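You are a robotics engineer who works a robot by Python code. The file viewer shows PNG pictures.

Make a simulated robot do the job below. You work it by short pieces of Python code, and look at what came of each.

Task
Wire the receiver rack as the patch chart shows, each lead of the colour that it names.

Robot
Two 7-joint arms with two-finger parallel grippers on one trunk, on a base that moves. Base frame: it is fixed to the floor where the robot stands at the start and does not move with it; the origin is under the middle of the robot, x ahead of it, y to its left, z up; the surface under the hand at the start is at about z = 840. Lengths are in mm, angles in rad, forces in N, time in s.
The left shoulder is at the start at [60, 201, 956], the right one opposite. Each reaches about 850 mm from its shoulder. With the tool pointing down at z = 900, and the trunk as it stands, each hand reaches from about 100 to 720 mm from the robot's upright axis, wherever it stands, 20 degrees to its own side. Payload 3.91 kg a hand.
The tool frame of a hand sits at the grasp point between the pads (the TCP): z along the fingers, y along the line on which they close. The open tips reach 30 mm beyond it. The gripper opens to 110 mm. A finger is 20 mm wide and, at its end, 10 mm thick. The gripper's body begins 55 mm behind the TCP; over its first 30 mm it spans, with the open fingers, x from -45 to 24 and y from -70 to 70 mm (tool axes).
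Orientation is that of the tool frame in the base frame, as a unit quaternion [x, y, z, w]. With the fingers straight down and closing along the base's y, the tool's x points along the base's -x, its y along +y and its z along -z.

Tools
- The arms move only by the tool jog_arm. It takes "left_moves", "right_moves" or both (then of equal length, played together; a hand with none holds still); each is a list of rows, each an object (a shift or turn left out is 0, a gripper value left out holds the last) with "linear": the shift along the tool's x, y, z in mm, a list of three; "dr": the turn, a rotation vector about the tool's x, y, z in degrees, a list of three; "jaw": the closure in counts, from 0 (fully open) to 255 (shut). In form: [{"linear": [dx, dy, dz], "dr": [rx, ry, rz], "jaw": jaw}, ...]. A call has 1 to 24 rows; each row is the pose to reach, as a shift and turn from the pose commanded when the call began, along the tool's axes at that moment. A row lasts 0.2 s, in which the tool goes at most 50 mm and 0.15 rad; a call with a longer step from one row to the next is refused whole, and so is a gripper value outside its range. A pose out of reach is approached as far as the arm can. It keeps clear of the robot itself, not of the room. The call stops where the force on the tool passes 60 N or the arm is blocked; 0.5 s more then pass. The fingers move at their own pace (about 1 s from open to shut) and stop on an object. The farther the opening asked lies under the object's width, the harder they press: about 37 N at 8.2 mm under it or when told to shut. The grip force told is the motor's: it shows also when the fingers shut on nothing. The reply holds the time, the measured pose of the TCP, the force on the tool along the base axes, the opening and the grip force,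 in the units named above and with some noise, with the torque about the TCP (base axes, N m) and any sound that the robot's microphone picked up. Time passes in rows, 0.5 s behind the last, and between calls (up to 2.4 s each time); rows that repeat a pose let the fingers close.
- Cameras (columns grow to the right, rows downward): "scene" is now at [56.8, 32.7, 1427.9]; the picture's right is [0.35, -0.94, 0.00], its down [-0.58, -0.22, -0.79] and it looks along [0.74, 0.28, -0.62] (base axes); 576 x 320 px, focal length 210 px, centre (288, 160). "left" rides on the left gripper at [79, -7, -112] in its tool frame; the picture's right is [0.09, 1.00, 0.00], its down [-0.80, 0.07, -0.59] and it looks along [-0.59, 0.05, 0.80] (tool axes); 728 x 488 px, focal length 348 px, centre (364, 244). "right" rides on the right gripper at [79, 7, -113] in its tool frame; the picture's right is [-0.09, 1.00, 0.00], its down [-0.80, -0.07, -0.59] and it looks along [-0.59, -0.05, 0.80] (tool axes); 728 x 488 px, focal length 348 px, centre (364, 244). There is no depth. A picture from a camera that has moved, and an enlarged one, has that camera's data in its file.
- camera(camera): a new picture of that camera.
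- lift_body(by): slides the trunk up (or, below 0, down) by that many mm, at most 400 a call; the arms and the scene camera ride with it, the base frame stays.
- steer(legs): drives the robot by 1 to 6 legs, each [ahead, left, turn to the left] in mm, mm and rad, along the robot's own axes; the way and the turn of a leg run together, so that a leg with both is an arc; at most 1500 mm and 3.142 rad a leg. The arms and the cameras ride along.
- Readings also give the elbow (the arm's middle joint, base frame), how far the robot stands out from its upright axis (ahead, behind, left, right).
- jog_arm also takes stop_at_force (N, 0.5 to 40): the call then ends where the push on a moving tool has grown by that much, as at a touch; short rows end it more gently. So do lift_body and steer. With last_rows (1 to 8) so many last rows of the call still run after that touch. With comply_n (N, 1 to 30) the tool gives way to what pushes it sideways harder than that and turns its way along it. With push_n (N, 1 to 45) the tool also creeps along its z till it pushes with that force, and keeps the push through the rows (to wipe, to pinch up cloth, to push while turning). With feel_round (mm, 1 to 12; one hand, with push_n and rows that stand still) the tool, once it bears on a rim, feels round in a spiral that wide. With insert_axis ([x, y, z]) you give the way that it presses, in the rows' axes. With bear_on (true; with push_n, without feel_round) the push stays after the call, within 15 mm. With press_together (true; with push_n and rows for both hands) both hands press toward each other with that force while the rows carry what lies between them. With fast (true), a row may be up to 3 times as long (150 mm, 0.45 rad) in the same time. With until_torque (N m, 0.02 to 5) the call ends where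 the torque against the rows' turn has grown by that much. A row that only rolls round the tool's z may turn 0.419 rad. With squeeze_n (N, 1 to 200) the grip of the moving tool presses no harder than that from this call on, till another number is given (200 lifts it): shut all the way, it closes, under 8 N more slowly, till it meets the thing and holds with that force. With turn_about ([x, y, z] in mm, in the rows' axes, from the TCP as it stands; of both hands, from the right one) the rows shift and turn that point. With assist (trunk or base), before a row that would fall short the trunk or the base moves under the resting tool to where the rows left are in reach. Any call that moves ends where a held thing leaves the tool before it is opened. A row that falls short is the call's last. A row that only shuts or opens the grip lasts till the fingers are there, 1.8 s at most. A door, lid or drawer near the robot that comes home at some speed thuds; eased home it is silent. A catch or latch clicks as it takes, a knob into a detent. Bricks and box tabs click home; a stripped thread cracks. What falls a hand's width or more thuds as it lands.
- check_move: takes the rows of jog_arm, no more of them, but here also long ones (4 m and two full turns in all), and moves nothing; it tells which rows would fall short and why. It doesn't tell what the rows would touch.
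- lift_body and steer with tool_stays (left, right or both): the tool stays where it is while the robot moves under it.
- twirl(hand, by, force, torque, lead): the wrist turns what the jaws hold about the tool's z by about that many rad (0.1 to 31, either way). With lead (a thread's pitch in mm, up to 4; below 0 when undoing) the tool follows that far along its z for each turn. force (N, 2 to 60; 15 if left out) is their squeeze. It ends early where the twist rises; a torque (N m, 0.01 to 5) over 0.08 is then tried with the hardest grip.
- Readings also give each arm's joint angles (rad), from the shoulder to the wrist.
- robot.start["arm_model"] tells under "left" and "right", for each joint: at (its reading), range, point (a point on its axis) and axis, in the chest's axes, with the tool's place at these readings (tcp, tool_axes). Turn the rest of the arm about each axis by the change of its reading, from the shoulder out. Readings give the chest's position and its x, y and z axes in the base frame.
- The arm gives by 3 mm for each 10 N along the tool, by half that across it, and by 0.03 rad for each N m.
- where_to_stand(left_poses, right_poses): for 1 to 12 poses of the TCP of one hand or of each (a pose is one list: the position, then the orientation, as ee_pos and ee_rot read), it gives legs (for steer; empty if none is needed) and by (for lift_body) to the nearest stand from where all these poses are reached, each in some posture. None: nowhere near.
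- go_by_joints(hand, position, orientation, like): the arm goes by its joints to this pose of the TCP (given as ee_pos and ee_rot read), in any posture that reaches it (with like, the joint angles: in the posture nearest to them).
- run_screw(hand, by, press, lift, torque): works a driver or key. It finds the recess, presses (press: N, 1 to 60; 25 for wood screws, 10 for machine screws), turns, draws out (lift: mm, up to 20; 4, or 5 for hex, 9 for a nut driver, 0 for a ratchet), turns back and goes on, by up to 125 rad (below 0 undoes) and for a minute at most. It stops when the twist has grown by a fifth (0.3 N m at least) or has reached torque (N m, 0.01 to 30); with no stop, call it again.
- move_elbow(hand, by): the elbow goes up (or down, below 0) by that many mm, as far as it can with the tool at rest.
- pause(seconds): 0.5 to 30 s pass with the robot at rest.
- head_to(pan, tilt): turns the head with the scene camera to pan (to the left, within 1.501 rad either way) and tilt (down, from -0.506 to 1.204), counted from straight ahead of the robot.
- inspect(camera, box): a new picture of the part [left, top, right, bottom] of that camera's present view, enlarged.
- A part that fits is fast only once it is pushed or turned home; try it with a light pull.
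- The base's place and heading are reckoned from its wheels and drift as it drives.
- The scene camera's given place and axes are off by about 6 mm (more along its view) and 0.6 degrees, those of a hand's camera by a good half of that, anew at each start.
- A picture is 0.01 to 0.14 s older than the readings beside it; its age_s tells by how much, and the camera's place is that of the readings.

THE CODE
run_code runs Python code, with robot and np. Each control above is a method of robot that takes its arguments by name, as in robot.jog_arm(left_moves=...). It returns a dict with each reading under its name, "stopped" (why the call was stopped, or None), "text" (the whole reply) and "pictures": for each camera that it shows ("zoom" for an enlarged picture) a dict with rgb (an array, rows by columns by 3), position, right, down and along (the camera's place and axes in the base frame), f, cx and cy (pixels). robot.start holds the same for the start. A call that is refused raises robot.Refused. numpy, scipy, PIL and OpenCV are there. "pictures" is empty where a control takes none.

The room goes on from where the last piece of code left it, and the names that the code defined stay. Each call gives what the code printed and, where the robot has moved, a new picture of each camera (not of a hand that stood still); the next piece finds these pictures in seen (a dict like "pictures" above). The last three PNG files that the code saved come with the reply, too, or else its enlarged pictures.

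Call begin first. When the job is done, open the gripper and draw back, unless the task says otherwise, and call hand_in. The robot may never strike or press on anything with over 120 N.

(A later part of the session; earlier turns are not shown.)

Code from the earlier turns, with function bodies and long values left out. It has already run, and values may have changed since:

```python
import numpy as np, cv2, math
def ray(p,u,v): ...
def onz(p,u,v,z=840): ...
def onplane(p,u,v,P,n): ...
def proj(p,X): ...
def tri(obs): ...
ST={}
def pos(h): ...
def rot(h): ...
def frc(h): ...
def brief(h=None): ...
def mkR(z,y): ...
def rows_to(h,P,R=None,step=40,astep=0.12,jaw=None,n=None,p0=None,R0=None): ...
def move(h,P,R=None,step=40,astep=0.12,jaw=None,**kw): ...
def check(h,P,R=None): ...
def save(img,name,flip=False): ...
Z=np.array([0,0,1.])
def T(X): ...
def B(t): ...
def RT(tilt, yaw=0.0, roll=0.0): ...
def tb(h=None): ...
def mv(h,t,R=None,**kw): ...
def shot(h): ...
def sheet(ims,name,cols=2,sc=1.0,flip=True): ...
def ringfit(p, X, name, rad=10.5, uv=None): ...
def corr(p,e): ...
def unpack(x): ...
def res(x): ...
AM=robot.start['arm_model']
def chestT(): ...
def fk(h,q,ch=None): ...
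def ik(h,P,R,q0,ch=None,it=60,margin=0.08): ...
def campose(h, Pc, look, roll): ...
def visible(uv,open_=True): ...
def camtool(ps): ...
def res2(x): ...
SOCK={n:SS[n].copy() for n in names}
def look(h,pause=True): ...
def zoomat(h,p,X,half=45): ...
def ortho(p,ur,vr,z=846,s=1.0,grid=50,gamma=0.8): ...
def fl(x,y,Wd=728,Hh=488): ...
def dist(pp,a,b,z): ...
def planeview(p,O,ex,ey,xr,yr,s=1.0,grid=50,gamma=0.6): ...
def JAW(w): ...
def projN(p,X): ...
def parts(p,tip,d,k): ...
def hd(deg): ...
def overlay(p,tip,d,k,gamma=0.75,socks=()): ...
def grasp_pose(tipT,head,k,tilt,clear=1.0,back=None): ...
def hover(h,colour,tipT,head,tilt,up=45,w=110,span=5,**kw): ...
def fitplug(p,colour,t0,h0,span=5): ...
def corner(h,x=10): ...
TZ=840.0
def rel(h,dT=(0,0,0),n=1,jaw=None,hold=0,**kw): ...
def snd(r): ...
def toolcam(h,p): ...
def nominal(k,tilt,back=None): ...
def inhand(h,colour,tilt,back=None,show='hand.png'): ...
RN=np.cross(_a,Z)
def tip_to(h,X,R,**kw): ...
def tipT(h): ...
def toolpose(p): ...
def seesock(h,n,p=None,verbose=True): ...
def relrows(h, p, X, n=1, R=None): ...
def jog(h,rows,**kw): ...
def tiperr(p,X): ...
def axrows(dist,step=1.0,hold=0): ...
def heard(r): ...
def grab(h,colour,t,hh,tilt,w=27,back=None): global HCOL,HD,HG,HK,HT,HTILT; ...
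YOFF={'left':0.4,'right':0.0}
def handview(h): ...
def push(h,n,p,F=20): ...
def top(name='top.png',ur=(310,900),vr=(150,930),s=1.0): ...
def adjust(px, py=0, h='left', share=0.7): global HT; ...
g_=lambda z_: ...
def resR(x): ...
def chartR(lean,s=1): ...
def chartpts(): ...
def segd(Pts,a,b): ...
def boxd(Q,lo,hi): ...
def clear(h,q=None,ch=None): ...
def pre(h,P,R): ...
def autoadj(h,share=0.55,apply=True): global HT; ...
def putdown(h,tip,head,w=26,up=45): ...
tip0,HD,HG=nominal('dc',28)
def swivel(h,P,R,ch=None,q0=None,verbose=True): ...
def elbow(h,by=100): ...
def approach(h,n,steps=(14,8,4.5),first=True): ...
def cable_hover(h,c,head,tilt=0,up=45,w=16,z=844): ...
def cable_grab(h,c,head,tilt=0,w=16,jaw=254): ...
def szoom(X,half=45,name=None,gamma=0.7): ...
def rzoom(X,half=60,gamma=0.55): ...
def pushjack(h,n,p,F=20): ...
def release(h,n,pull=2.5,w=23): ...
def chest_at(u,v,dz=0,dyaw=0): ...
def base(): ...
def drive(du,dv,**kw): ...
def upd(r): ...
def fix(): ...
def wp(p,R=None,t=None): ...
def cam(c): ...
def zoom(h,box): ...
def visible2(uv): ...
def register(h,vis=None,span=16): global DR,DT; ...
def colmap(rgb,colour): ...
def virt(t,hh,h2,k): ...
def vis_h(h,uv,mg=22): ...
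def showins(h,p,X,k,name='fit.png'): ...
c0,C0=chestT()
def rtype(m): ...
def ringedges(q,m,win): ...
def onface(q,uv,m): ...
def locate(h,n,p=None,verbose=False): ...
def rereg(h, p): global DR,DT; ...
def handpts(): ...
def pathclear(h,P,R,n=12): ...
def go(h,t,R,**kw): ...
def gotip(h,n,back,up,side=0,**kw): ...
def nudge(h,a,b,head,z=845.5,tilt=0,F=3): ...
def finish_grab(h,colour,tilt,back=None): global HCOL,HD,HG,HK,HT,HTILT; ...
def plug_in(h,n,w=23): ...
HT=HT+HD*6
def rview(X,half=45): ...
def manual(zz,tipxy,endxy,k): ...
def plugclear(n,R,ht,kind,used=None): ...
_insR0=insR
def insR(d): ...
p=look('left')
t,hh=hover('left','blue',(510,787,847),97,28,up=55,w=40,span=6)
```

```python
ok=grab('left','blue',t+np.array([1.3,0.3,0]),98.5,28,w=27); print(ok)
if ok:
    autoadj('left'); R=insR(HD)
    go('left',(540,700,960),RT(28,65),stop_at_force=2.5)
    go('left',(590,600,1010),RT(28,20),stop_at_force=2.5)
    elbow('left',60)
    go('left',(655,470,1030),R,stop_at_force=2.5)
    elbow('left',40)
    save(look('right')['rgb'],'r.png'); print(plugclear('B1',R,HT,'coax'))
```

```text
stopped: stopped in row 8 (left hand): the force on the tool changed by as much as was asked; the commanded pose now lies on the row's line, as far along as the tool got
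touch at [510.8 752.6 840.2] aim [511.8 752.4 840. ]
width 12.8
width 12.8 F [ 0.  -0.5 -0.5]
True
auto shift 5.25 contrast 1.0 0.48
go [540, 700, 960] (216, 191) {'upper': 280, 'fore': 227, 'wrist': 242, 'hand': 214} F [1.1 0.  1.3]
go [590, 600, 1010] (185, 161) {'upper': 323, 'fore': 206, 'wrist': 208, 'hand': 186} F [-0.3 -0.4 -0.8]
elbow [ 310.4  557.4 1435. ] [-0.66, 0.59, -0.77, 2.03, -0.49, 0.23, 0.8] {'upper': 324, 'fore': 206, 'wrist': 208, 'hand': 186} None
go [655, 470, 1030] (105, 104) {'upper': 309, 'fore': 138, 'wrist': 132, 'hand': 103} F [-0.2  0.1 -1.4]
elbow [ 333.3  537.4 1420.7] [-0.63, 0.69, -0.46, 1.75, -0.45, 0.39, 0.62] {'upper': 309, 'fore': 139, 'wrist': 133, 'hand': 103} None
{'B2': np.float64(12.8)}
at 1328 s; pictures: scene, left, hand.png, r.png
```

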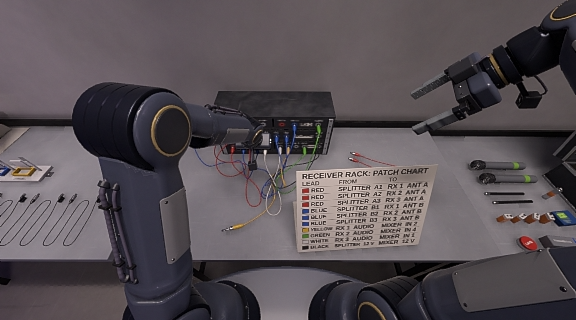

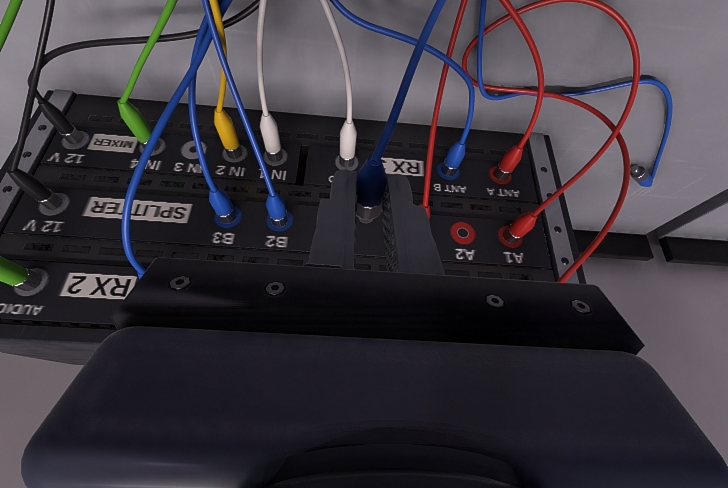

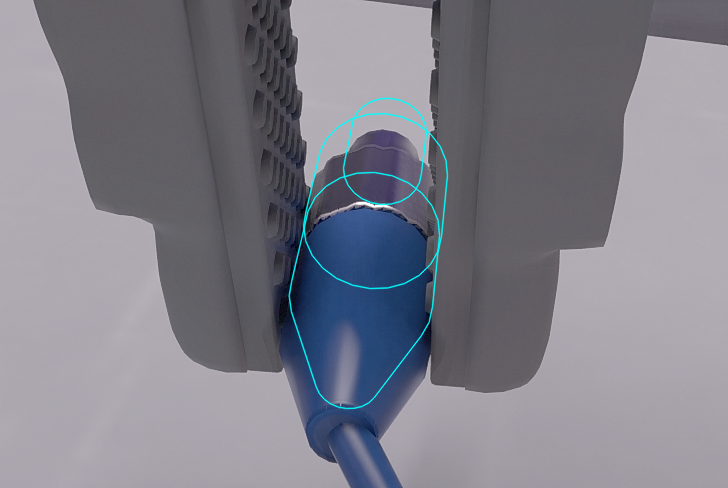

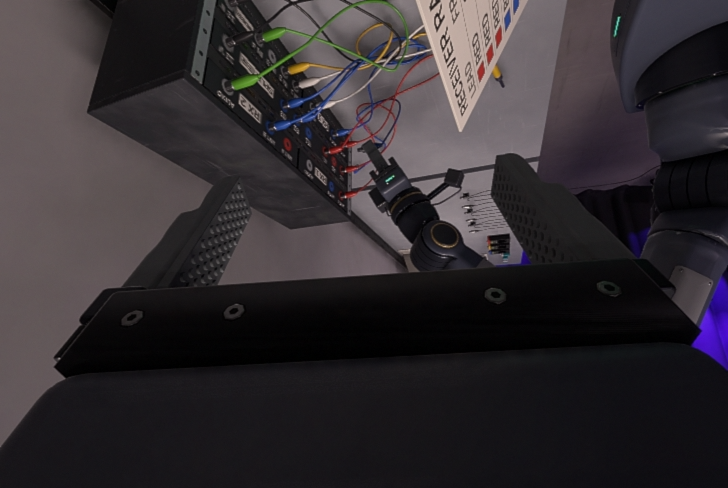

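```python
tip0,HD,HG=nominal('coax',28); HT=tip0+[0,YOFF['left'],0]+(HD*0.55+HG*0.45*0.55)*(-1.6)
print(HT); save(handview('left'),'hand.png',True)
```

```text
[-21.9   0.4  39.5]
at 1328 s; pictures: hand.png
```

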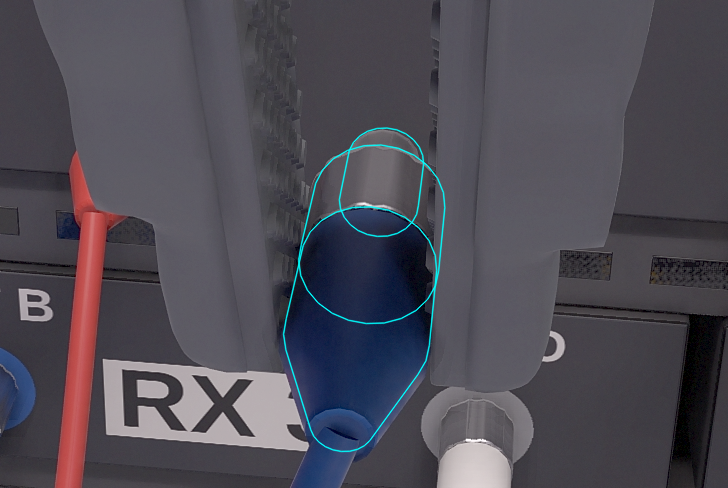

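```python
gotip('left','B1',42,20,stop_at_force=2.5)
print(plug_in('left','B1',w=22))
```

```text
go [704.0, 447.0, 1007.0] (96, 55) {'upper': 278, 'fore': 135, 'wrist': 139, 'hand': 98} F [-0.  -0.1 -0.5]
{'upper': 262, 'fore': 138, 'wrist': 145, 'hand': 114}
[-4.8 -0.5  0.1] [ 0.  -0.1 -0.2]
SOUND ['heard: snap']
after push [11.  -0.1 -0.6] [-0.   0.7 -0.2] F [-17.6  -0.8   2.5] heard snap
pull test [11.  -0.1 -0.5] F [ 5.4 -1.5 -1.5]
True
at 1348 s; pictures: scene, left, in.png
```

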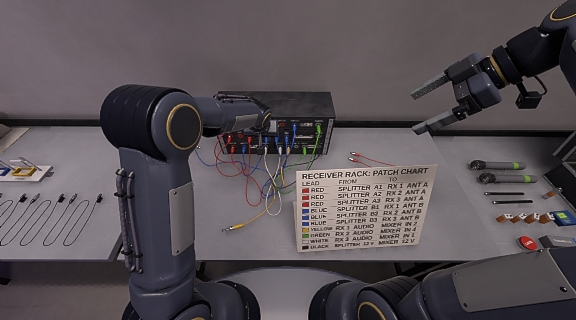

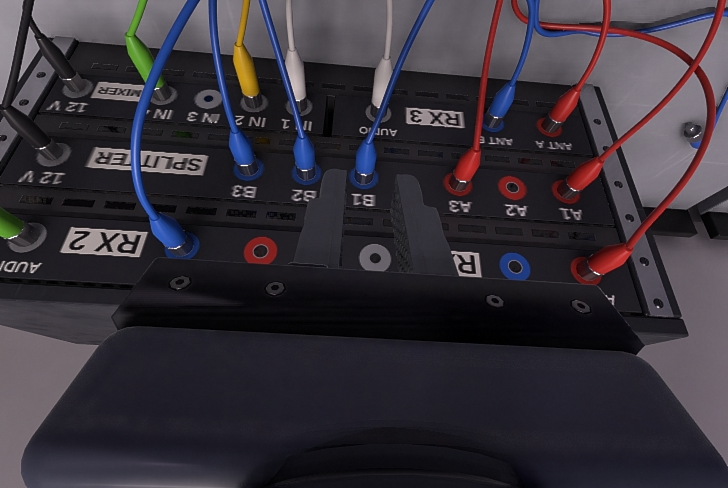

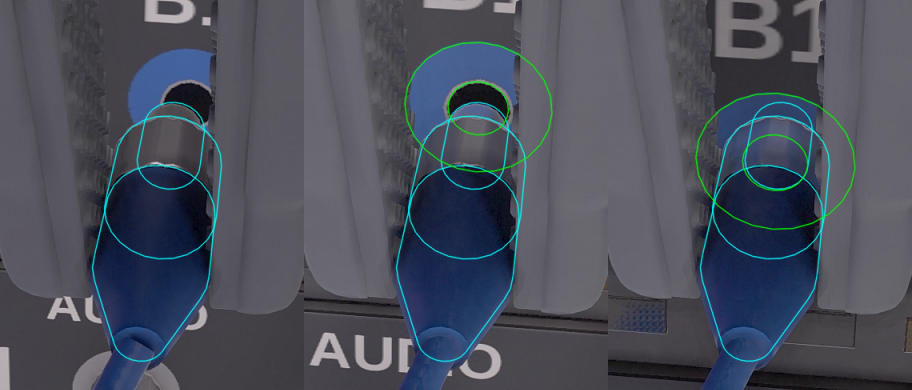

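```python
go('left',(620,520,1080),RT(20,10))
go('left',(480,600,1040),RT(15,50),jaw=JAW(40))
elbow('left',80)
for h_ in(103,90):
  for tl in (28,22):
    P_,R_=grasp_pose((419,593,847),h_,'jack',tl); pre('left',P_+Z*55,R_); pre('left',P_,R_)
```

```text
go [620, 520, 1080] (99, 57) {'upper': 324, 'fore': 205, 'wrist': 181, 'hand': 138} F [-0.5 -0.5 -0.1]
go [480, 600, 1040] (137, 138) {'upper': 325, 'fore': 224, 'wrist': 213, 'hand': 167} F [1.  0.3 0.1]
elbow [ 228.   603.4 1462.6] [-0.82, 0.31, -0.77, 2.18, -0.56, 0.68, 1.36] {'upper': 325, 'fore': 223, 'wrist': 213, 'hand': 167} None
pre True [-0.96, 0.98, -0.72, 2.11, -0.2, 0.66, 2.36] {'upper': 267, 'fore': 69, 'wrist': 74, 'hand': 44}
pre True [-0.88, 1.15, -0.66, 2.08, -0.17, 0.52, 2.39] {'upper': 218, 'fore': 64, 'wrist': 70, 'hand': 52}
pre True [-0.91, 0.91, -0.72, 2.16, -0.19, 0.58, 2.29] {'upper': 280, 'fore': 93, 'wrist': 98, 'hand': 57}
pre True [-0.82, 1.08, -0.66, 2.13, -0.16, 0.42, 2.32] {'upper': 231, 'fore': 87, 'wrist': 93, 'hand': 59}
pre True [-1.03, 0.97, -0.72, 2.22, -0.33, 0.54, 2.33] {'upper': 278, 'fore': 80, 'wrist': 85, 'hand': 46}
pre True [-0.96, 1.16, -0.67, 2.18, -0.29, 0.38, 2.37] {'upper': 226, 'fore': 69, 'wrist': 74, 'hand': 47}
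pre True [-0.97, 0.89, -0.71, 2.25, -0.31, 0.47, 2.24] {'upper': 287, 'fore': 101, 'wrist': 106, 'hand': 57}
pre True [-0.89, 1.09, -0.66, 2.22, -0.28, 0.3, 2.28] {'upper': 235, 'fore': 91, 'wrist': 96, 'hand': 59}
at 1351 s; pictures: scene, left
```

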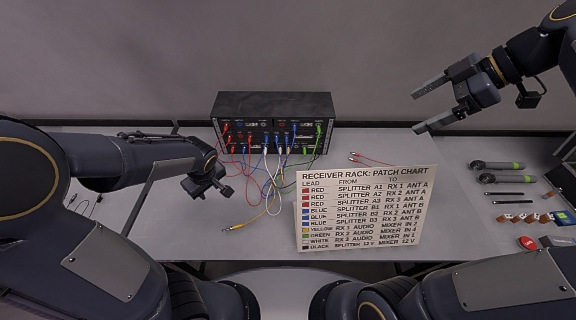

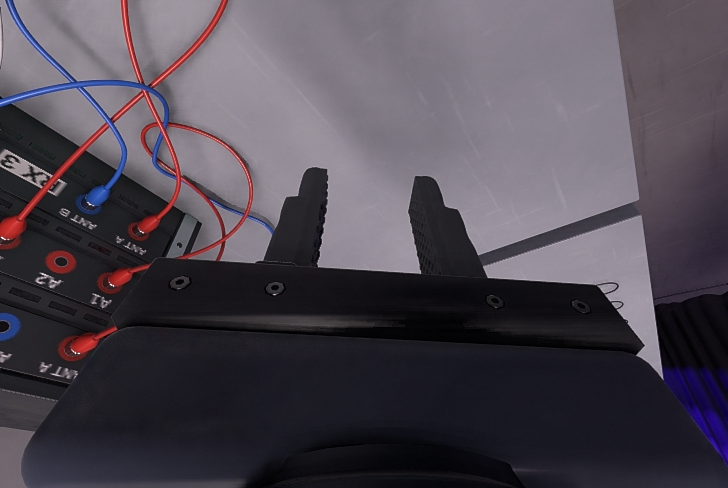

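```python
P_,R_=grasp_pose((419,593,847),103,'jack',28)
go('left',T(P_+Z*110)+[0,25,0],RT(24,95),jaw=JAW(40))
elbow('left',40)
t,hh=hover('left','yellow',(419,593,847),103,28,up=55,w=40,span=6); print(clear('left'))
```

```text
go [433.0, 559.0, 982.0] (78, 252) {'upper': 317, 'fore': 123, 'wrist': 128, 'hand': 79} F [-0.6 -0.   0.1]
elbow [ 273.9  470.4 1436.8] [-1.03, 0.73, -0.85, 2.2, -0.31, 0.7, 2.18] {'upper': 317, 'fore': 123, 'wrist': 128, 'hand': 79} None
plug [420.7 592.2 847. ] 106.0
left T [432.5 534.  926.7] z [-0.105, 0.457, -0.883] y [-0.976, -0.219, 0.002] F [-0.3 -0.9 -0.3] w 40.0 gf 0.0 q [-0.97, 0.98, -0.73, 2.12, -0.2, 0.66, 2.35] elb [ 320.7  414.3 1392.6]
{'upper': 267, 'fore': 69, 'wrist': 74, 'hand': 44}
at 1355 s; pictures: scene, left, fit.png
```

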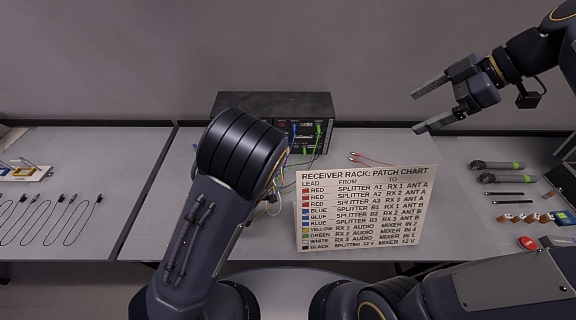

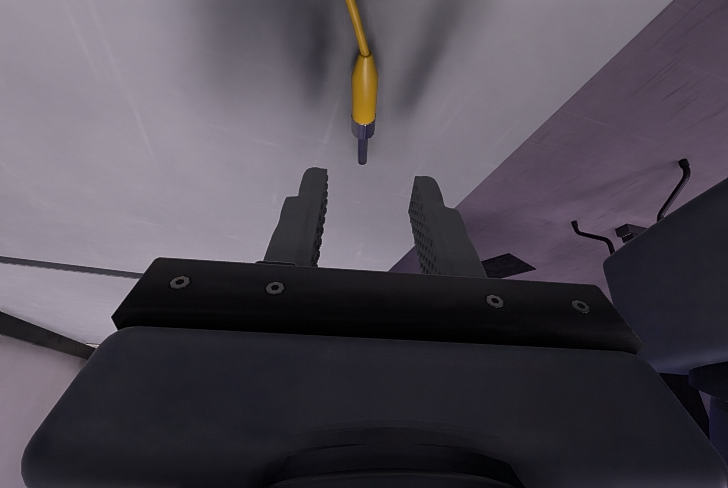

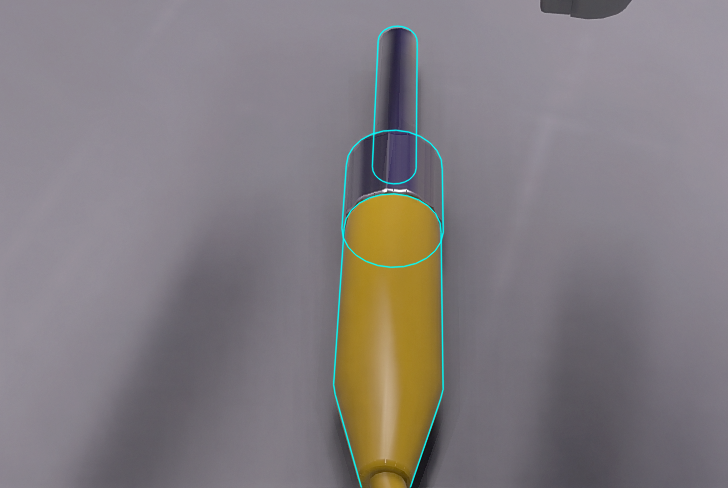

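```python
ok=grab('left','yellow',t,hh,28,w=27); print(ok)
if ok:
    autoadj('left'); R=insR(HD)
    go('left',(490,560,980),RT(28,65),stop_at_force=2.5)
    elbow('left',40)
    go('left',(580,520,1040),RT(28,20),stop_at_force=2.5)
    elbow('left',40)
    go('left',(650,465,1075),R,stop_at_force=2.5)
    save(look('right')['rgb'],'r.png'); print(plugclear('R1U',R,HT,'jack'))
```

```text
stopped: stopped in row 6 (left hand): the force on the tool changed by as much as was asked; the commanded pose now lies on the row's line, as far along as the tool got
touch at [436.8 539.6 840.4] aim [436.  538.8 840. ]
width 12.2
width 12.2 F [ 0.3  0.2 -0.4]
True
auto shift -0.05 contrast 1.0 0.0
go [490, 560, 980] (46, 240) {'upper': 307, 'fore': 113, 'wrist': 118, 'hand': 74} F [ 0.1  0.3 -0.6]
elbow [ 296.8  500.6 1433.8] [-0.88, 0.7, -0.67, 2.17, -0.79, 0.58, 2.12] {'upper': 314, 'fore': 113, 'wrist': 118, 'hand': 75} None
go [580, 520, 1040] (75, 171) {'upper': 324, 'fore': 149, 'wrist': 136, 'hand': 111} F [-0.1  0.6 -0.6]
elbow [ 283.9  573.2 1446.3] [-0.68, 0.5, -0.45, 2.02, -0.9, 0.5, 1.34] {'upper': 324, 'fore': 149, 'wrist': 136, 'hand': 111} None
go [650, 465, 1075] (102, 109) {'upper': 323, 'fore': 164, 'wrist': 143, 'hand': 102} F [ 0.8 -0.4 -0.8]
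{}
at 1377 s; pictures: scene, left, hand.png, r.png
```

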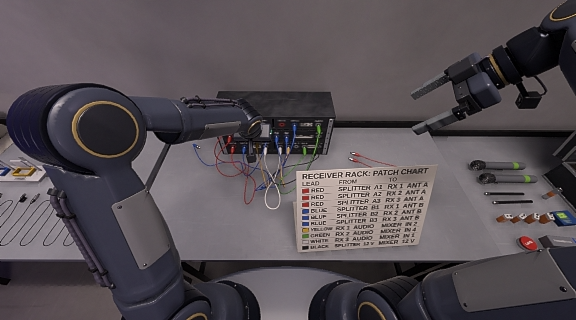

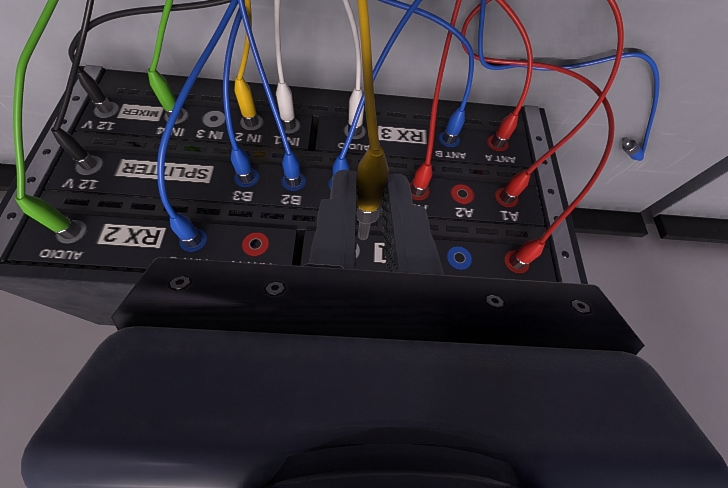

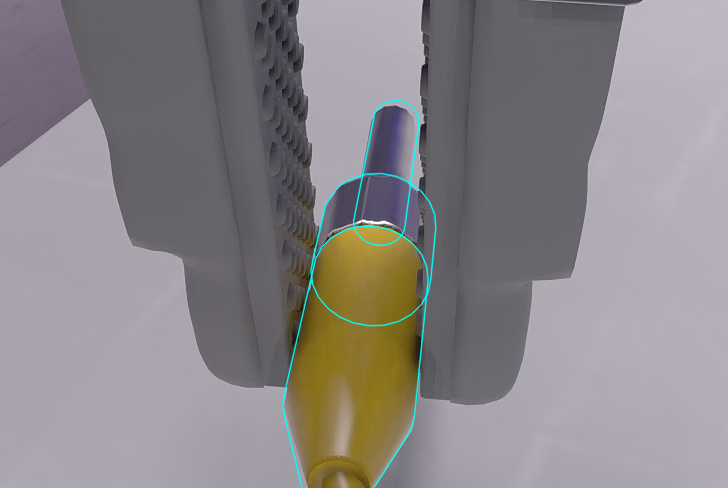

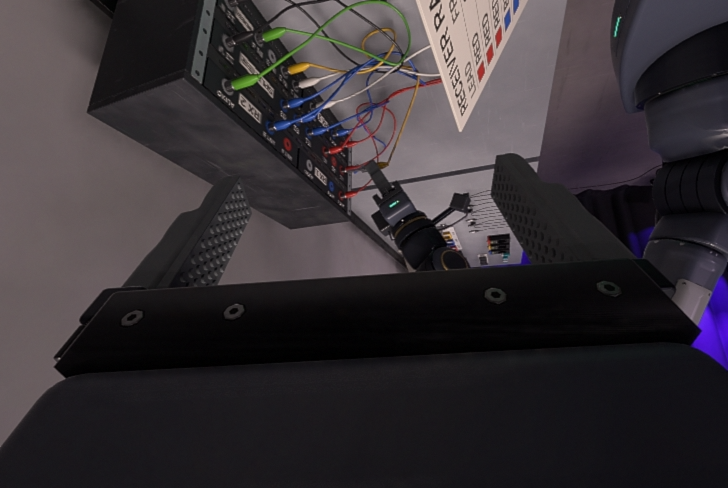

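```python
adjust(3,0)
gotip('left','R1U',40,12,stop_at_force=2.5)
print(plug_in('left','R1U',w=23))
```

```text
HT [-41.6   0.4  49.7] along -0.7 up -0.1
go [684.0, 457.0, 1063.0] (102, 75) {'upper': 313, 'fore': 163, 'wrist': 153, 'hand': 102} F [-0.7  0.  -1. ]
{'upper': 304, 'fore': 162, 'wrist': 158, 'hand': 105}
[-4.3  0.2  0.3] [ 0.  -0.4 -0.1]
part way [14.3 -0.   1. ] [ 0.  -0.4 -0.2] F [-3.3 -1.5  1.4]
SOUND ['heard: snap']
stopped: stopped in row 20 (left hand): the force on the tool changed by as much as was asked; the commanded pose now lies on the row's line, as far along as the tool got
after push [27.6  0.2  0. ] [-0.   0.   0.2] F [-7.2 -0.7  1.4] heard snap
pull test [27.5  0.2  0.1] F [ 4.2 -1.4 -1.7]
True
at 1398 s; pictures: scene, left, hand.png, in.png
```

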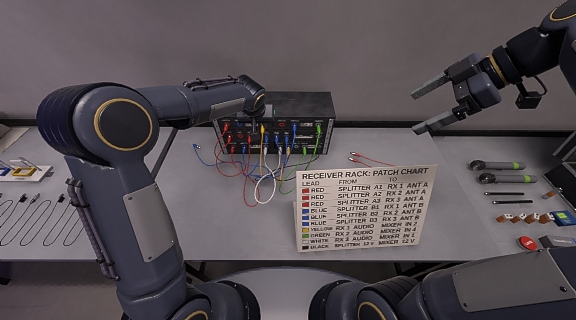

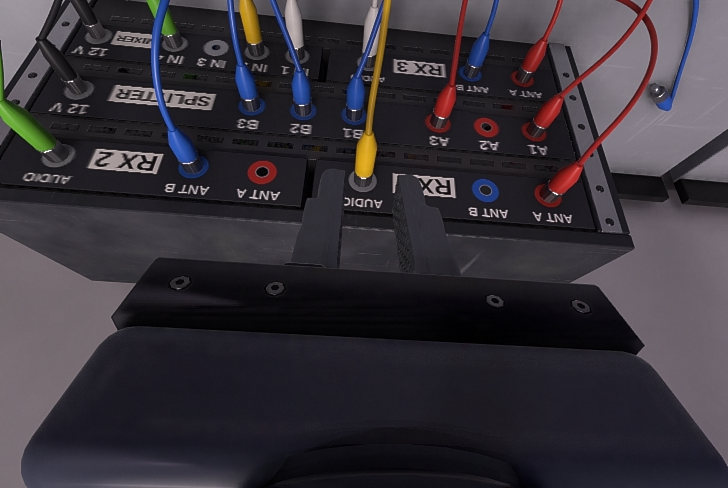

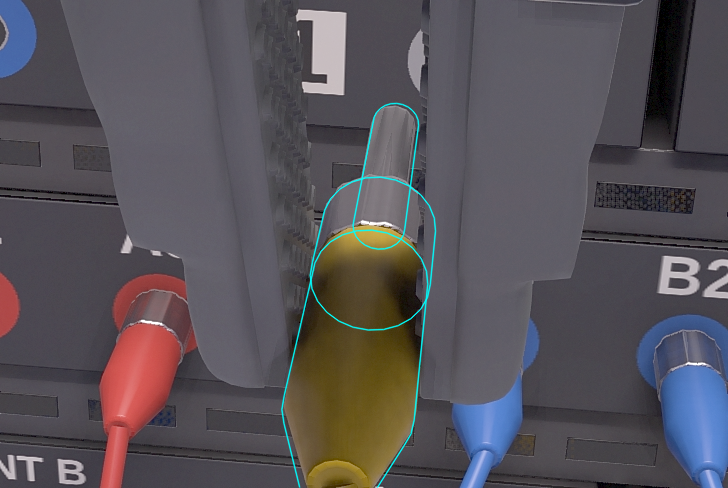

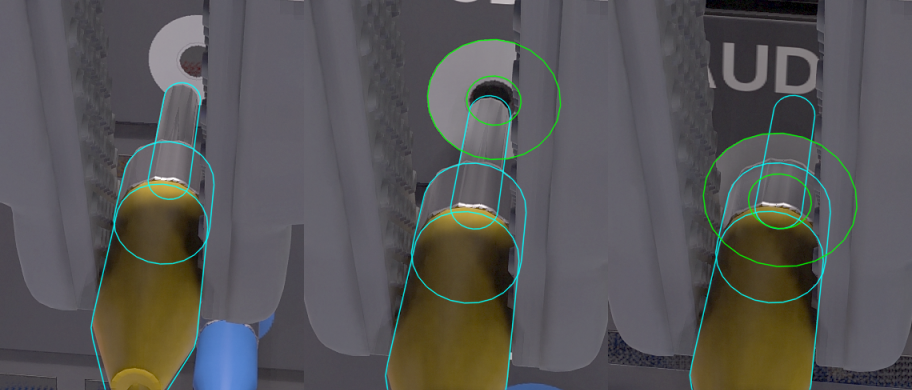

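```python
go('left',(640,560,1140),RT(25,0))
go('left',(690,760,1060),RT(25,10))
R=RT(25,12); pre('left',B([762,762,840])-R.apply([10,0,30]),R)
p=cable_hover('left',(762,762),12,tilt=25,up=50,w=30)
```

```text
go [640, 560, 1140] (123, 69) {'upper': 324, 'fore': 278, 'wrist': 250, 'hand': 207} F [ 0.1 -0.   0.1]
go [690, 760, 1060] (207, 82) {'upper': 325, 'fore': 396, 'wrist': 406, 'hand': 375} F [0.5 0.6 0. ]
pre True [0.29, 1.06, -0.12, 1.13, -0.35, 0.42, 0.08] {'upper': 309, 'fore': 350, 'wrist': 410, 'hand': 407}
left T [757.7 763.  919.8] z [0.419, 0.088, -0.903] y [-0.212, 0.977, -0.003] F [0.9 0.3 0.8] w 30.2 gf 0.1 q [0.26, 0.95, -0.12, 1.18, -0.33, 0.48, 0.08] elb [ 422.8  703.6 1293.9]
at 1403 s; pictures: scene, left, o1.png
```

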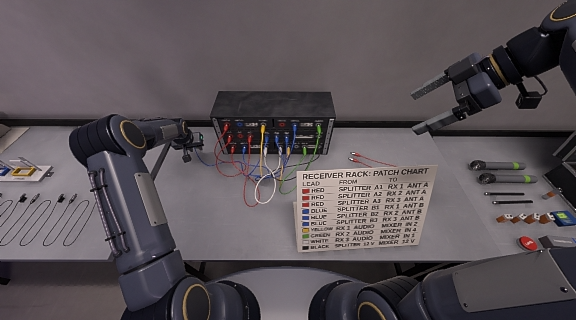

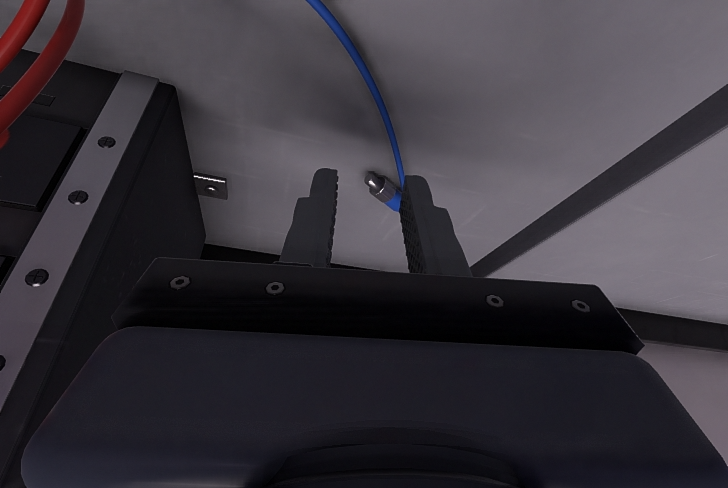

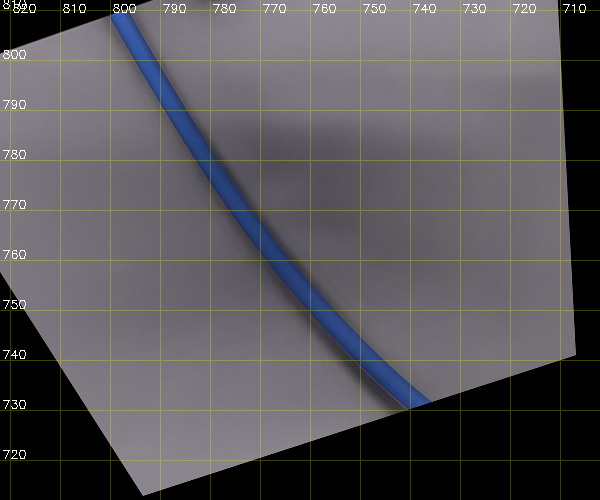

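```python
cable_grab('left',(760,767.5),20,tilt=22,w=22)
r=rel('left',(0,0,8),n=2)
r=rel('left',(-160,0,0),n=10,stop_at_force=3); print(r['stopped'],T(frc('left')),corner('left'))
```

```text
stopped: stopped in row 10 (left hand): the force on the tool changed by as much as was asked; the commanded pose now lies on the row's line, as far along as the tool got
touch [760.3 767.8 839.6]
width 3.1 37.2
None [-0.3 -0.2  0.6] [600.  766.3 848. ]
at 1416 s; pictures: scene, left
```

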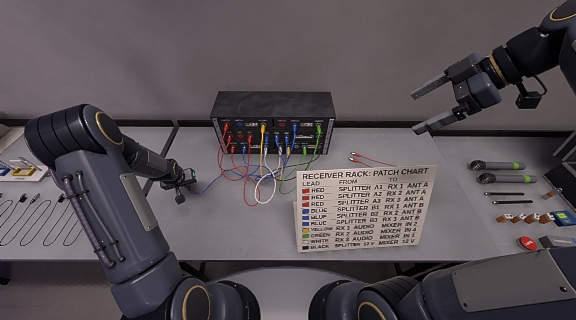

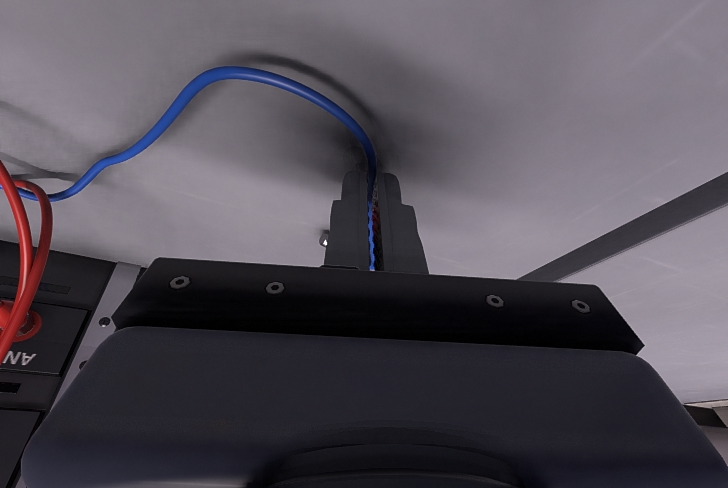

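```python
rel('left',(0,0,-6),n=2); rel('left',jaw=JAW(24),hold=1); rel('left',(0,0,60),n=3)
go('left',(600,770,1000),RT(5,0),jaw=JAW(90))
p=look('left'); save(ortho(p,(520,820),(600,900),TZ+6,0.4,25),'o.png')
```

```text
go [600, 770, 1000] (356, 157) {'upper': 325, 'fore': 404, 'wrist': 409, 'hand': 385} F [ 0.3 -0.1  0.2]
at 1420 s; pictures: scene, left, o.png
```

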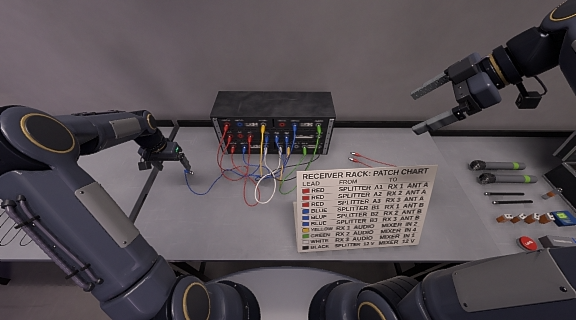

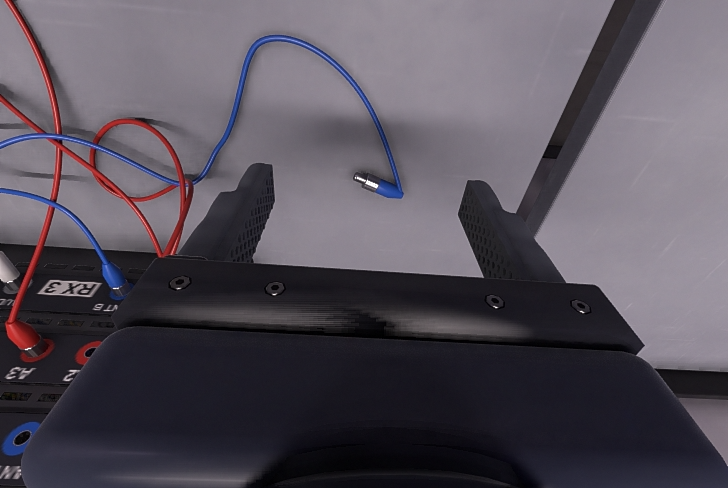

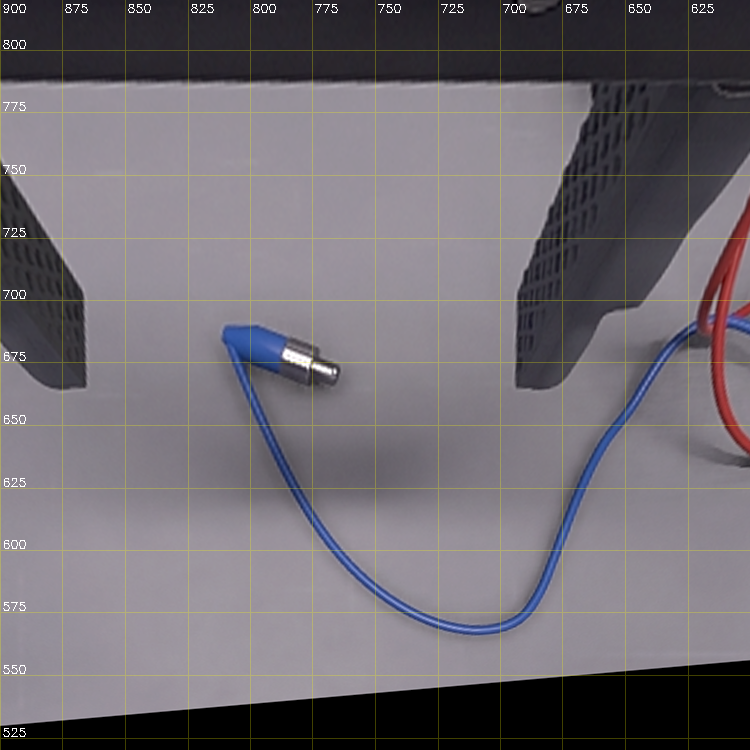

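```python
P_,R_=grasp_pose((670,764,847),-109,'coax',3,back=8); pre('left',P_+Z*50,R_); pre('left',P_,R_)
go('left',(660,780,980),RT(3,-60),jaw=JAW(40))
t,hh=hover('left','blue',(670,764,847),-109,3,up=50,w=40,span=4)
```

```text
pre True [0.53, 0.97, 0.32, 1.06, -0.62, 1.13, -1.99] {'upper': 325, 'fore': 407, 'wrist': 444, 'hand': 438}
pre True [0.55, 1.06, 0.31, 1.04, -0.65, 1.05, -1.99] {'upper': 324, 'fore': 403, 'wrist': 447, 'hand': 446}
go [660, 780, 980] (387, 120) {'upper': 325, 'fore': 415, 'wrist': 441, 'hand': 406} F [-0.5  0.4  0.7]
plug [670.6 766.2 847. ] -109.9
left T [678.4 785.7 921.4] z [-0.011, -0.044, -0.999] y [0.945, -0.327, 0.004] F [ 0.1 -0.3 -0.3] w 40.4 gf 0.2 q [0.52, 0.97, 0.29, 1.02, -0.59, 1.13, -2.03] elb [ 399.5  762.5 1263.8]
at 1425 s; pictures: scene, left, fit.png
```

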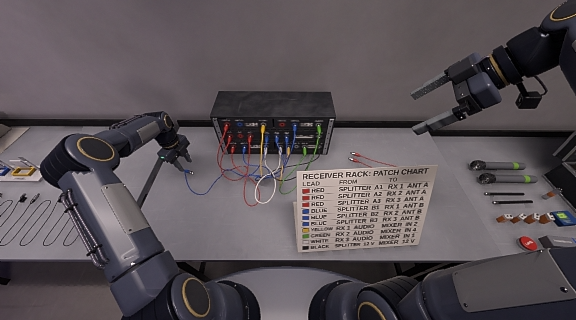

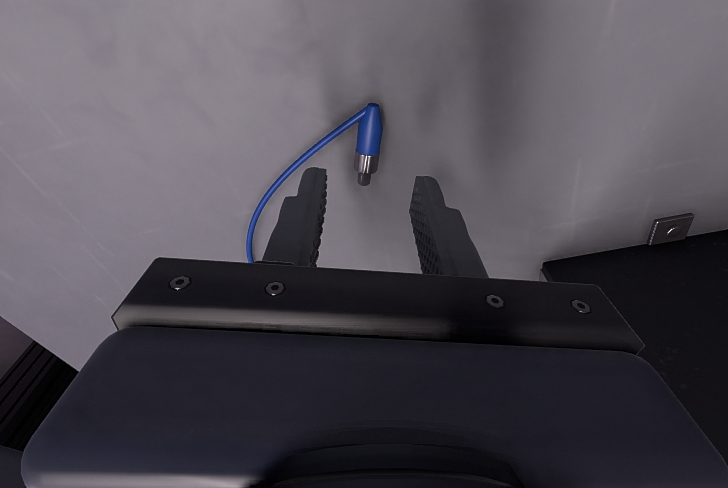

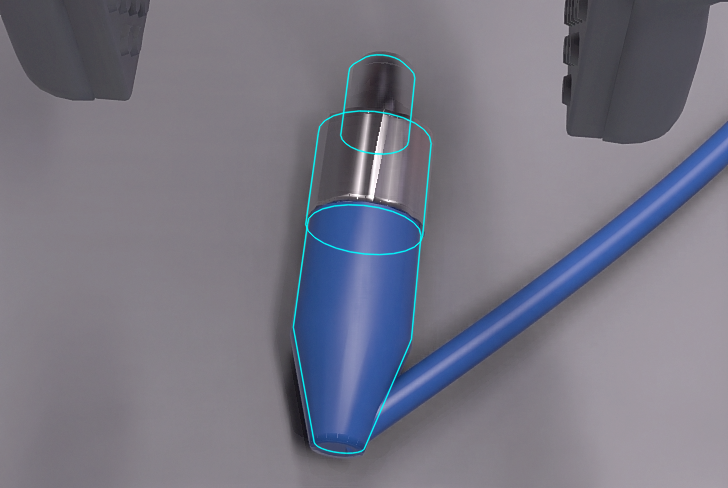

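```python
ok=grab('left','blue',t,hh,3,w=24,back=11); print(ok)
if ok:
    go('left',(680,800,905),RT(3,-45))
    putdown('left',(700,805),22,w=26,up=50)
    t,hh=hover('left','blue',(700,805,847),22,28,up=55,w=40,span=6); print(clear('left'))
```

```text
stopped: stopped in row 6 (left hand): the force on the tool changed by as much as was asked; the commanded pose now lies on the row's line, as far along as the tool got
touch at [677.7 786.1 840. ] aim [677.7 785.9 840. ]
width 12.4
width 12.4 F [-0.1  0.5  0. ]
True
go [680, 800, 905] (431, 94) {'upper': 324, 'fore': 403, 'wrist': 466, 'hand': 438} F [-0.1  0.7  0. ]
stopped: stopped in row 5 (left hand): the force on the tool changed by as much as was asked; the commanded pose now lies on the row's line, as far along as the tool got
down at [681.  796.3 840.3]
plug [701.1 804.2 847. ] 21.5
left T [665.2 792.2 928. ] z [0.436, 0.172, -0.884] y [-0.377, 0.926, -0.006] F [-0.6  0.3 -0.5] w 39.7 gf 0.1 q [0.19, 0.75, -0.33, 1.59, -0.28, 0.2, 0.18] elb [ 384.4  696.2 1352.8]
{'upper': 325, 'fore': 365, 'wrist': 390, 'hand': 379}
at 1443 s; pictures: scene, left, hand.png, fit.png
```

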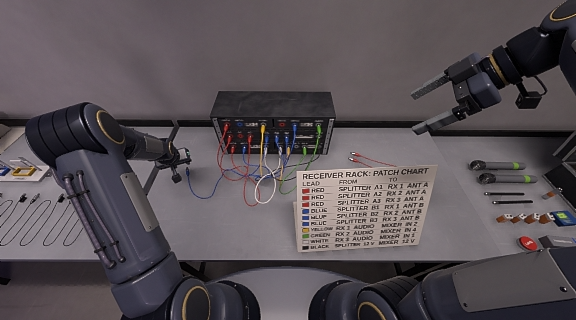

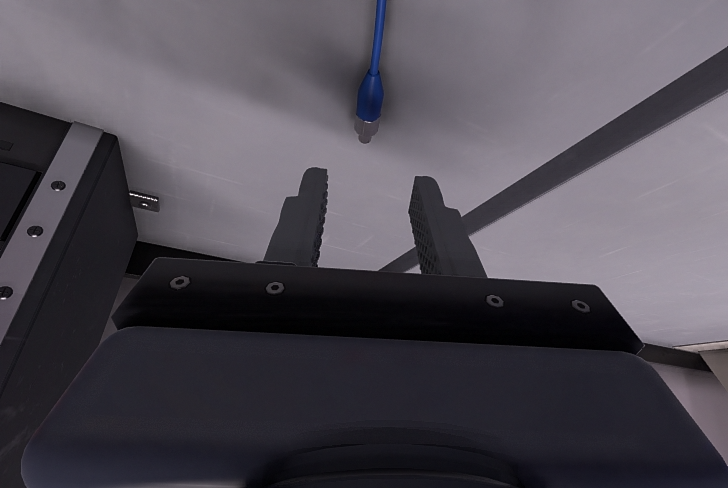

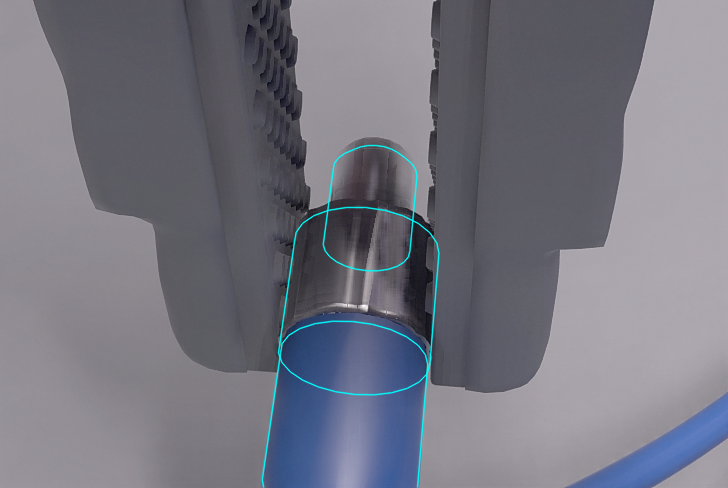

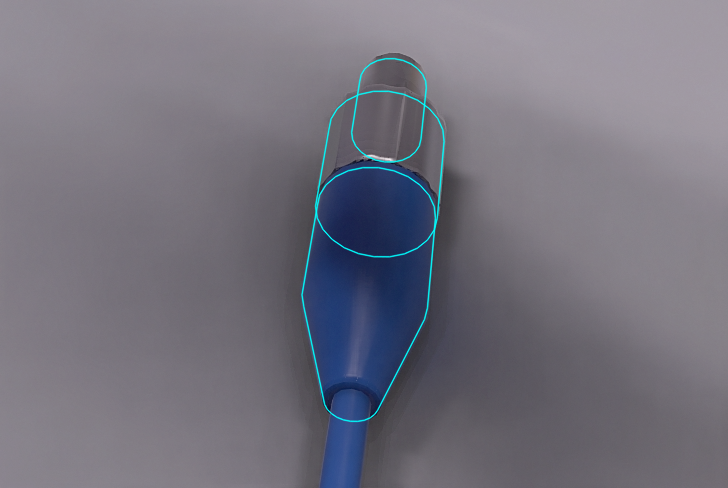

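```python
BLUE=(t.copy(),hh)
go('left',(620,790,1080),RT(20,0))
go('left',(500,760,1260),RT(15,-30),jaw=JAW(110))
print(base(), ST['chest_position'] if 'chest_position' in ST else [k for k in ST if 'chest' in k])
```

```text
go [620, 790, 1080] (381, 121) {'upper': 325, 'fore': 437, 'wrist': 432, 'hand': 404} F [ 0.4 -0.4  0.2]
go [500, 760, 1260] (404, 171) {'upper': 325, 'fore': 519, 'wrist': 489, 'hand': 407} F [-0.1  0.1  0.1]
[101.5 365.3   0.2] ['chest position', 'chest axes']
at 1446 s; pictures: scene, left
```

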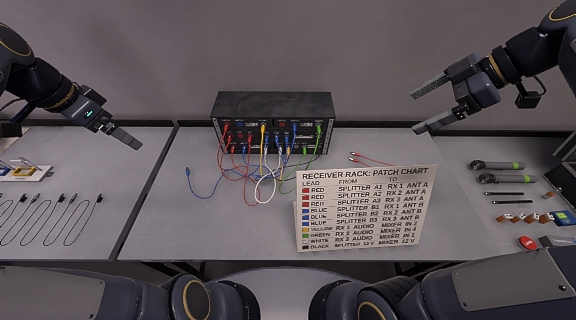

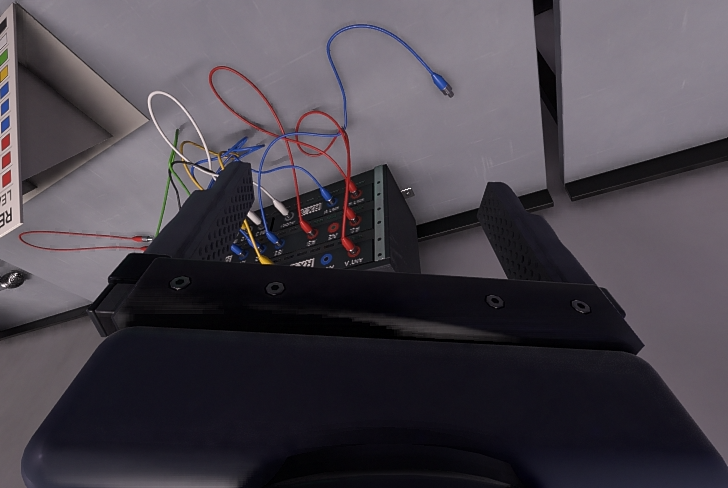

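```python
def bestik(h,P,R,ch,seeds=None):
    out=[]
    q00=np.array(ST[h+'_joint angles'])
    rng=np.random.default_rng(0)
    sg=1 if h=='left' else -1
    for i in range(14):
        q0=np.array([sg*rng.uniform(-1,0.6),sg*rng.uniform(0.3,1.2),sg*rng.uniform(-1,0.5),1.3,rng.uniform(-0.5,0.5),0.7,rng.uniform(-1.5,1.5)]) if i else q00
        if h=='right' and i: q0[1]=-q0[1]
        q,ok=ik(h,P,R,q0,ch)
        if ok:
            c=clear(h,q,ch); out.append((min(c.values()),np.round(q,2).tolist(),c))
    return max(out,key=lambda x:x[0]) if out else None
print(np.round(np.array(AM['right']['range']),2).tolist(), np.round(T(np.array(ST['chest position'])),1), c0)
dz0=ST['chest position'][2]-c0[2]
tip0,hd0,_=nominal('coax',28); Ri=_insR0(hd0)
for bv in (365,280,200,120,50):
    ch=chest_at(101,bv,dz0)
    print('base',bv)
    for nm,tp in(('near',(759,82,847)),('far',(795,65,847))):
        for tl,h_ in((28,66),(28,48),(5,66)):
            P_,R_=grasp_pose(tp,h_,'coax',tl); print('  ',nm,tl,h_,bestik('right',P_,R_,ch))
for bv in (280,365,450,520):
    ch=chest_at(101,bv,dz0)
    for n in('R2A','A2'): print(bv,n,bestik('right',SOCK[n]+RN*20-Ri.apply(tip0),Ri,ch))
```

```text
[[-2.25, 2.25], [-1.47, 2.06], [-2.57, 2.57], [0.03, 2.65], [-2.86, 2.86], [-2.01, 2.01], [-3.0, 3.0]] [ 101.7  362.1 1133.7] [  20.3  523.1 1134.4]
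base 365
   near 28 66 (27, [0.18, 1.2, -0.53, 0.9, 0.76, 1.06, -1.9], {'upper': 69, 'fore': 27, 'wrist': 151, 'hand': 133})
   near 28 48 (28, [0.12, 1.1, -0.51, 1.15, 0.84, 0.8, -1.75], {'upper': 105, 'fore': 28, 'wrist': 119, 'hand': 87})
   near 5 66 (48, [0.01, 1.26, -0.62, 0.83, 0.38, 1.05, -1.52], {'upper': 64, 'fore': 48, 'wrist': 188, 'hand': 156})
   far 28 66 (6, [0.25, 1.34, -0.55, 0.55, 0.75, 1.22, -1.78], {'upper': 18, 'fore': 6, 'wrist': 185, 'hand': 165})
   far 28 48 (29, [0.16, 1.21, -0.55, 0.91, 0.82, 0.92, -1.65], {'upper': 69, 'fore': 29, 'wrist': 152, 'hand': 125})
   far 5 66 (11, [0.22, 1.37, -0.13, 0.44, -0.13, 1.23, -1.35], {'upper': 11, 'fore': 11, 'wrist': 223, 'hand': 186})
base 280
   near 28 66 (37, [0.04, 1.17, -0.47, 1.06, 0.74, 0.91, -1.83], {'upper': 91, 'fore': 37, 'wrist': 151, 'hand': 133})
   near 28 48 (32, [-0.01, 1.09, -0.44, 1.27, 0.82, 0.64, -1.66], {'upper': 120, 'fore': 32, 'wrist': 119, 'hand': 87})
   near 5 66 (54, [-0.13, 1.27, -0.57, 0.91, 0.33, 0.99, -1.38], {'upper': 78, 'fore': 54, 'wrist': 188, 'hand': 156})
   far 28 66 (29, [0.09, 1.28, -0.5, 0.79, 0.73, 1.04, -1.74], {'upper': 51, 'fore': 29, 'wrist': 185, 'hand': 165})
   far 28 48 (38, [0.02, 1.18, -0.49, 1.06, 0.8, 0.76, -1.57], {'upper': 90, 'fore': 38, 'wrist': 152, 'hand': 125})
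   far 5 66 (31, [-0.04, 1.39, -0.6, 0.6, 0.35, 1.15, -1.35], {'upper': 31, 'fore': 31, 'wrist': 222, 'hand': 186})
base 200
   near 28 66 (40, [-0.08, 1.19, -0.41, 1.12, 0.72, 0.79, -1.72], {'upper': 100, 'fore': 40, 'wrist': 151, 'hand': 134})
   near 28 48 (33, [-0.14, 1.12, -0.39, 1.32, 0.79, 0.53, -1.52], {'upper': 125, 'fore': 33, 'wrist': 119, 'hand': 87})
   near 5 66 (52, [-0.25, 1.31, -0.53, 0.91, 0.29, 0.97, -1.22], {'upper': 80, 'fore': 52, 'wrist': 188, 'hand': 156})
   far 28 66 (37, [-0.04, 1.28, -0.45, 0.89, 0.7, 0.92, -1.65], {'upper': 66, 'fore': 37, 'wrist': 185, 'hand': 165})
   far 28 48 (41, [-0.11, 1.2, -0.45, 1.12, 0.76, 0.65, -1.46], {'upper': 99, 'fore': 41, 'wrist': 152, 'hand': 125})
   far 5 66 (32, [-0.16, 1.42, -0.56, 0.62, 0.31, 1.13, -1.22], {'upper': 36, 'fore': 32, 'wrist': 223, 'hand': 186})
base 120
   near 28 66 (39, [-0.2, 1.23, -0.37, 1.12, 0.68, 0.71, -1.58], {'upper': 101, 'fore': 39, 'wrist': 151, 'hand': 134})
   near 28 48 (31, [-0.28, 1.18, -0.38, 1.3, 0.75, 0.47, -1.35], {'upper': 125, 'fore': 31, 'wrist': 119, 'hand': 87})
   near 5 66 (44, [-0.23, 1.34, -0.19, 0.82, -0.11, 1.0, -0.91], {'upper': 69, 'fore': 44, 'wrist': 188, 'hand': 156})
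   far 28 66 (37, [-0.16, 1.32, -0.41, 0.9, 0.67, 0.84, -1.52], {'upper': 70, 'fore': 37, 'wrist': 185, 'hand': 165})
   far 28 48 (39, [-0.24, 1.25, -0.43, 1.12, 0.73, 0.59, -1.3], {'upper': 100, 'fore': 39, 'wrist': 152, 'hand': 125})
   far 5 66 (21, [-0.17, 1.47, -0.18, 0.52, -0.11, 1.16, -0.96], {'upper': 24, 'fore': 21, 'wrist': 223, 'hand': 186})
base 50
   near 28 66 (46, [0.23, 1.41, 0.79, 1.07, -1.02, 0.79, -0.56], {'upper': 106, 'fore': 46, 'wrist': 151, 'hand': 134})
   near 28 48 (28, [-0.27, 1.22, -0.15, 1.23, 0.23, 0.38, -0.85], {'upper': 116, 'fore': 28, 'wrist': 119, 'hand': 87})
   near 5 66 (29, [-0.33, 1.45, -0.19, 0.67, -0.09, 1.07, -0.81], {'upper': 50, 'fore': 29, 'wrist': 188, 'hand': 156})
   far 28 66 (55, [0.21, 1.48, 0.85, 0.85, -0.98, 0.9, -0.71], {'upper': 87, 'fore': 55, 'wrist': 185, 'hand': 165})
   far 28 48 (40, [0.15, 1.37, 0.64, 1.06, -1.03, 0.67, -0.19], {'upper': 98, 'fore': 40, 'wrist': 152, 'hand': 125})
   far 5 66 (-10, [-0.3, 1.63, -0.5, 0.29, 0.24, 1.28, -0.92], {'upper': -4, 'fore': -10, 'wrist': 222, 'hand': 186})
280 R2A (117, [-0.78, 1.29, -0.66, 0.79, 0.09, 0.91, 0.51], {'upper': 162, 'fore': 120, 'wrist': 179, 'hand': 117})
280 A2 None
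365 R2A (117, [-0.75, 1.13, -0.68, 1.05, 0.14, 0.75, 0.34], {'upper': 187, 'fore': 137, 'wrist': 179, 'hand': 117})
365 A2 (68, [-0.74, 1.66, -0.9, 0.26, 0.35, 1.11, 0.65], {'upper': 68, 'fore': 77, 'wrist': 252, 'hand': 228})
450 R2A (117, [-0.66, 1.02, -0.71, 1.21, 0.2, 0.66, 0.14], {'upper': 196, 'fore': 147, 'wrist': 179, 'hand': 117})
450 A2 (158, [-0.82, 1.43, -0.83, 0.82, 0.34, 0.8, 0.44], {'upper': 158, 'fore': 162, 'wrist': 252, 'hand': 228})
520 R2A (117, [-0.57, 0.94, -0.72, 1.28, 0.26, 0.62, -0.04], {'upper': 200, 'fore': 154, 'wrist': 179, 'hand': 117})
520 A2 (190, [-0.78, 1.29, -0.77, 1.05, 0.31, 0.66, 0.3], {'upper': 190, 'fore': 193, 'wrist': 252, 'hand': 228})
at 1446 s; pictures: none, as the robot has not moved
```

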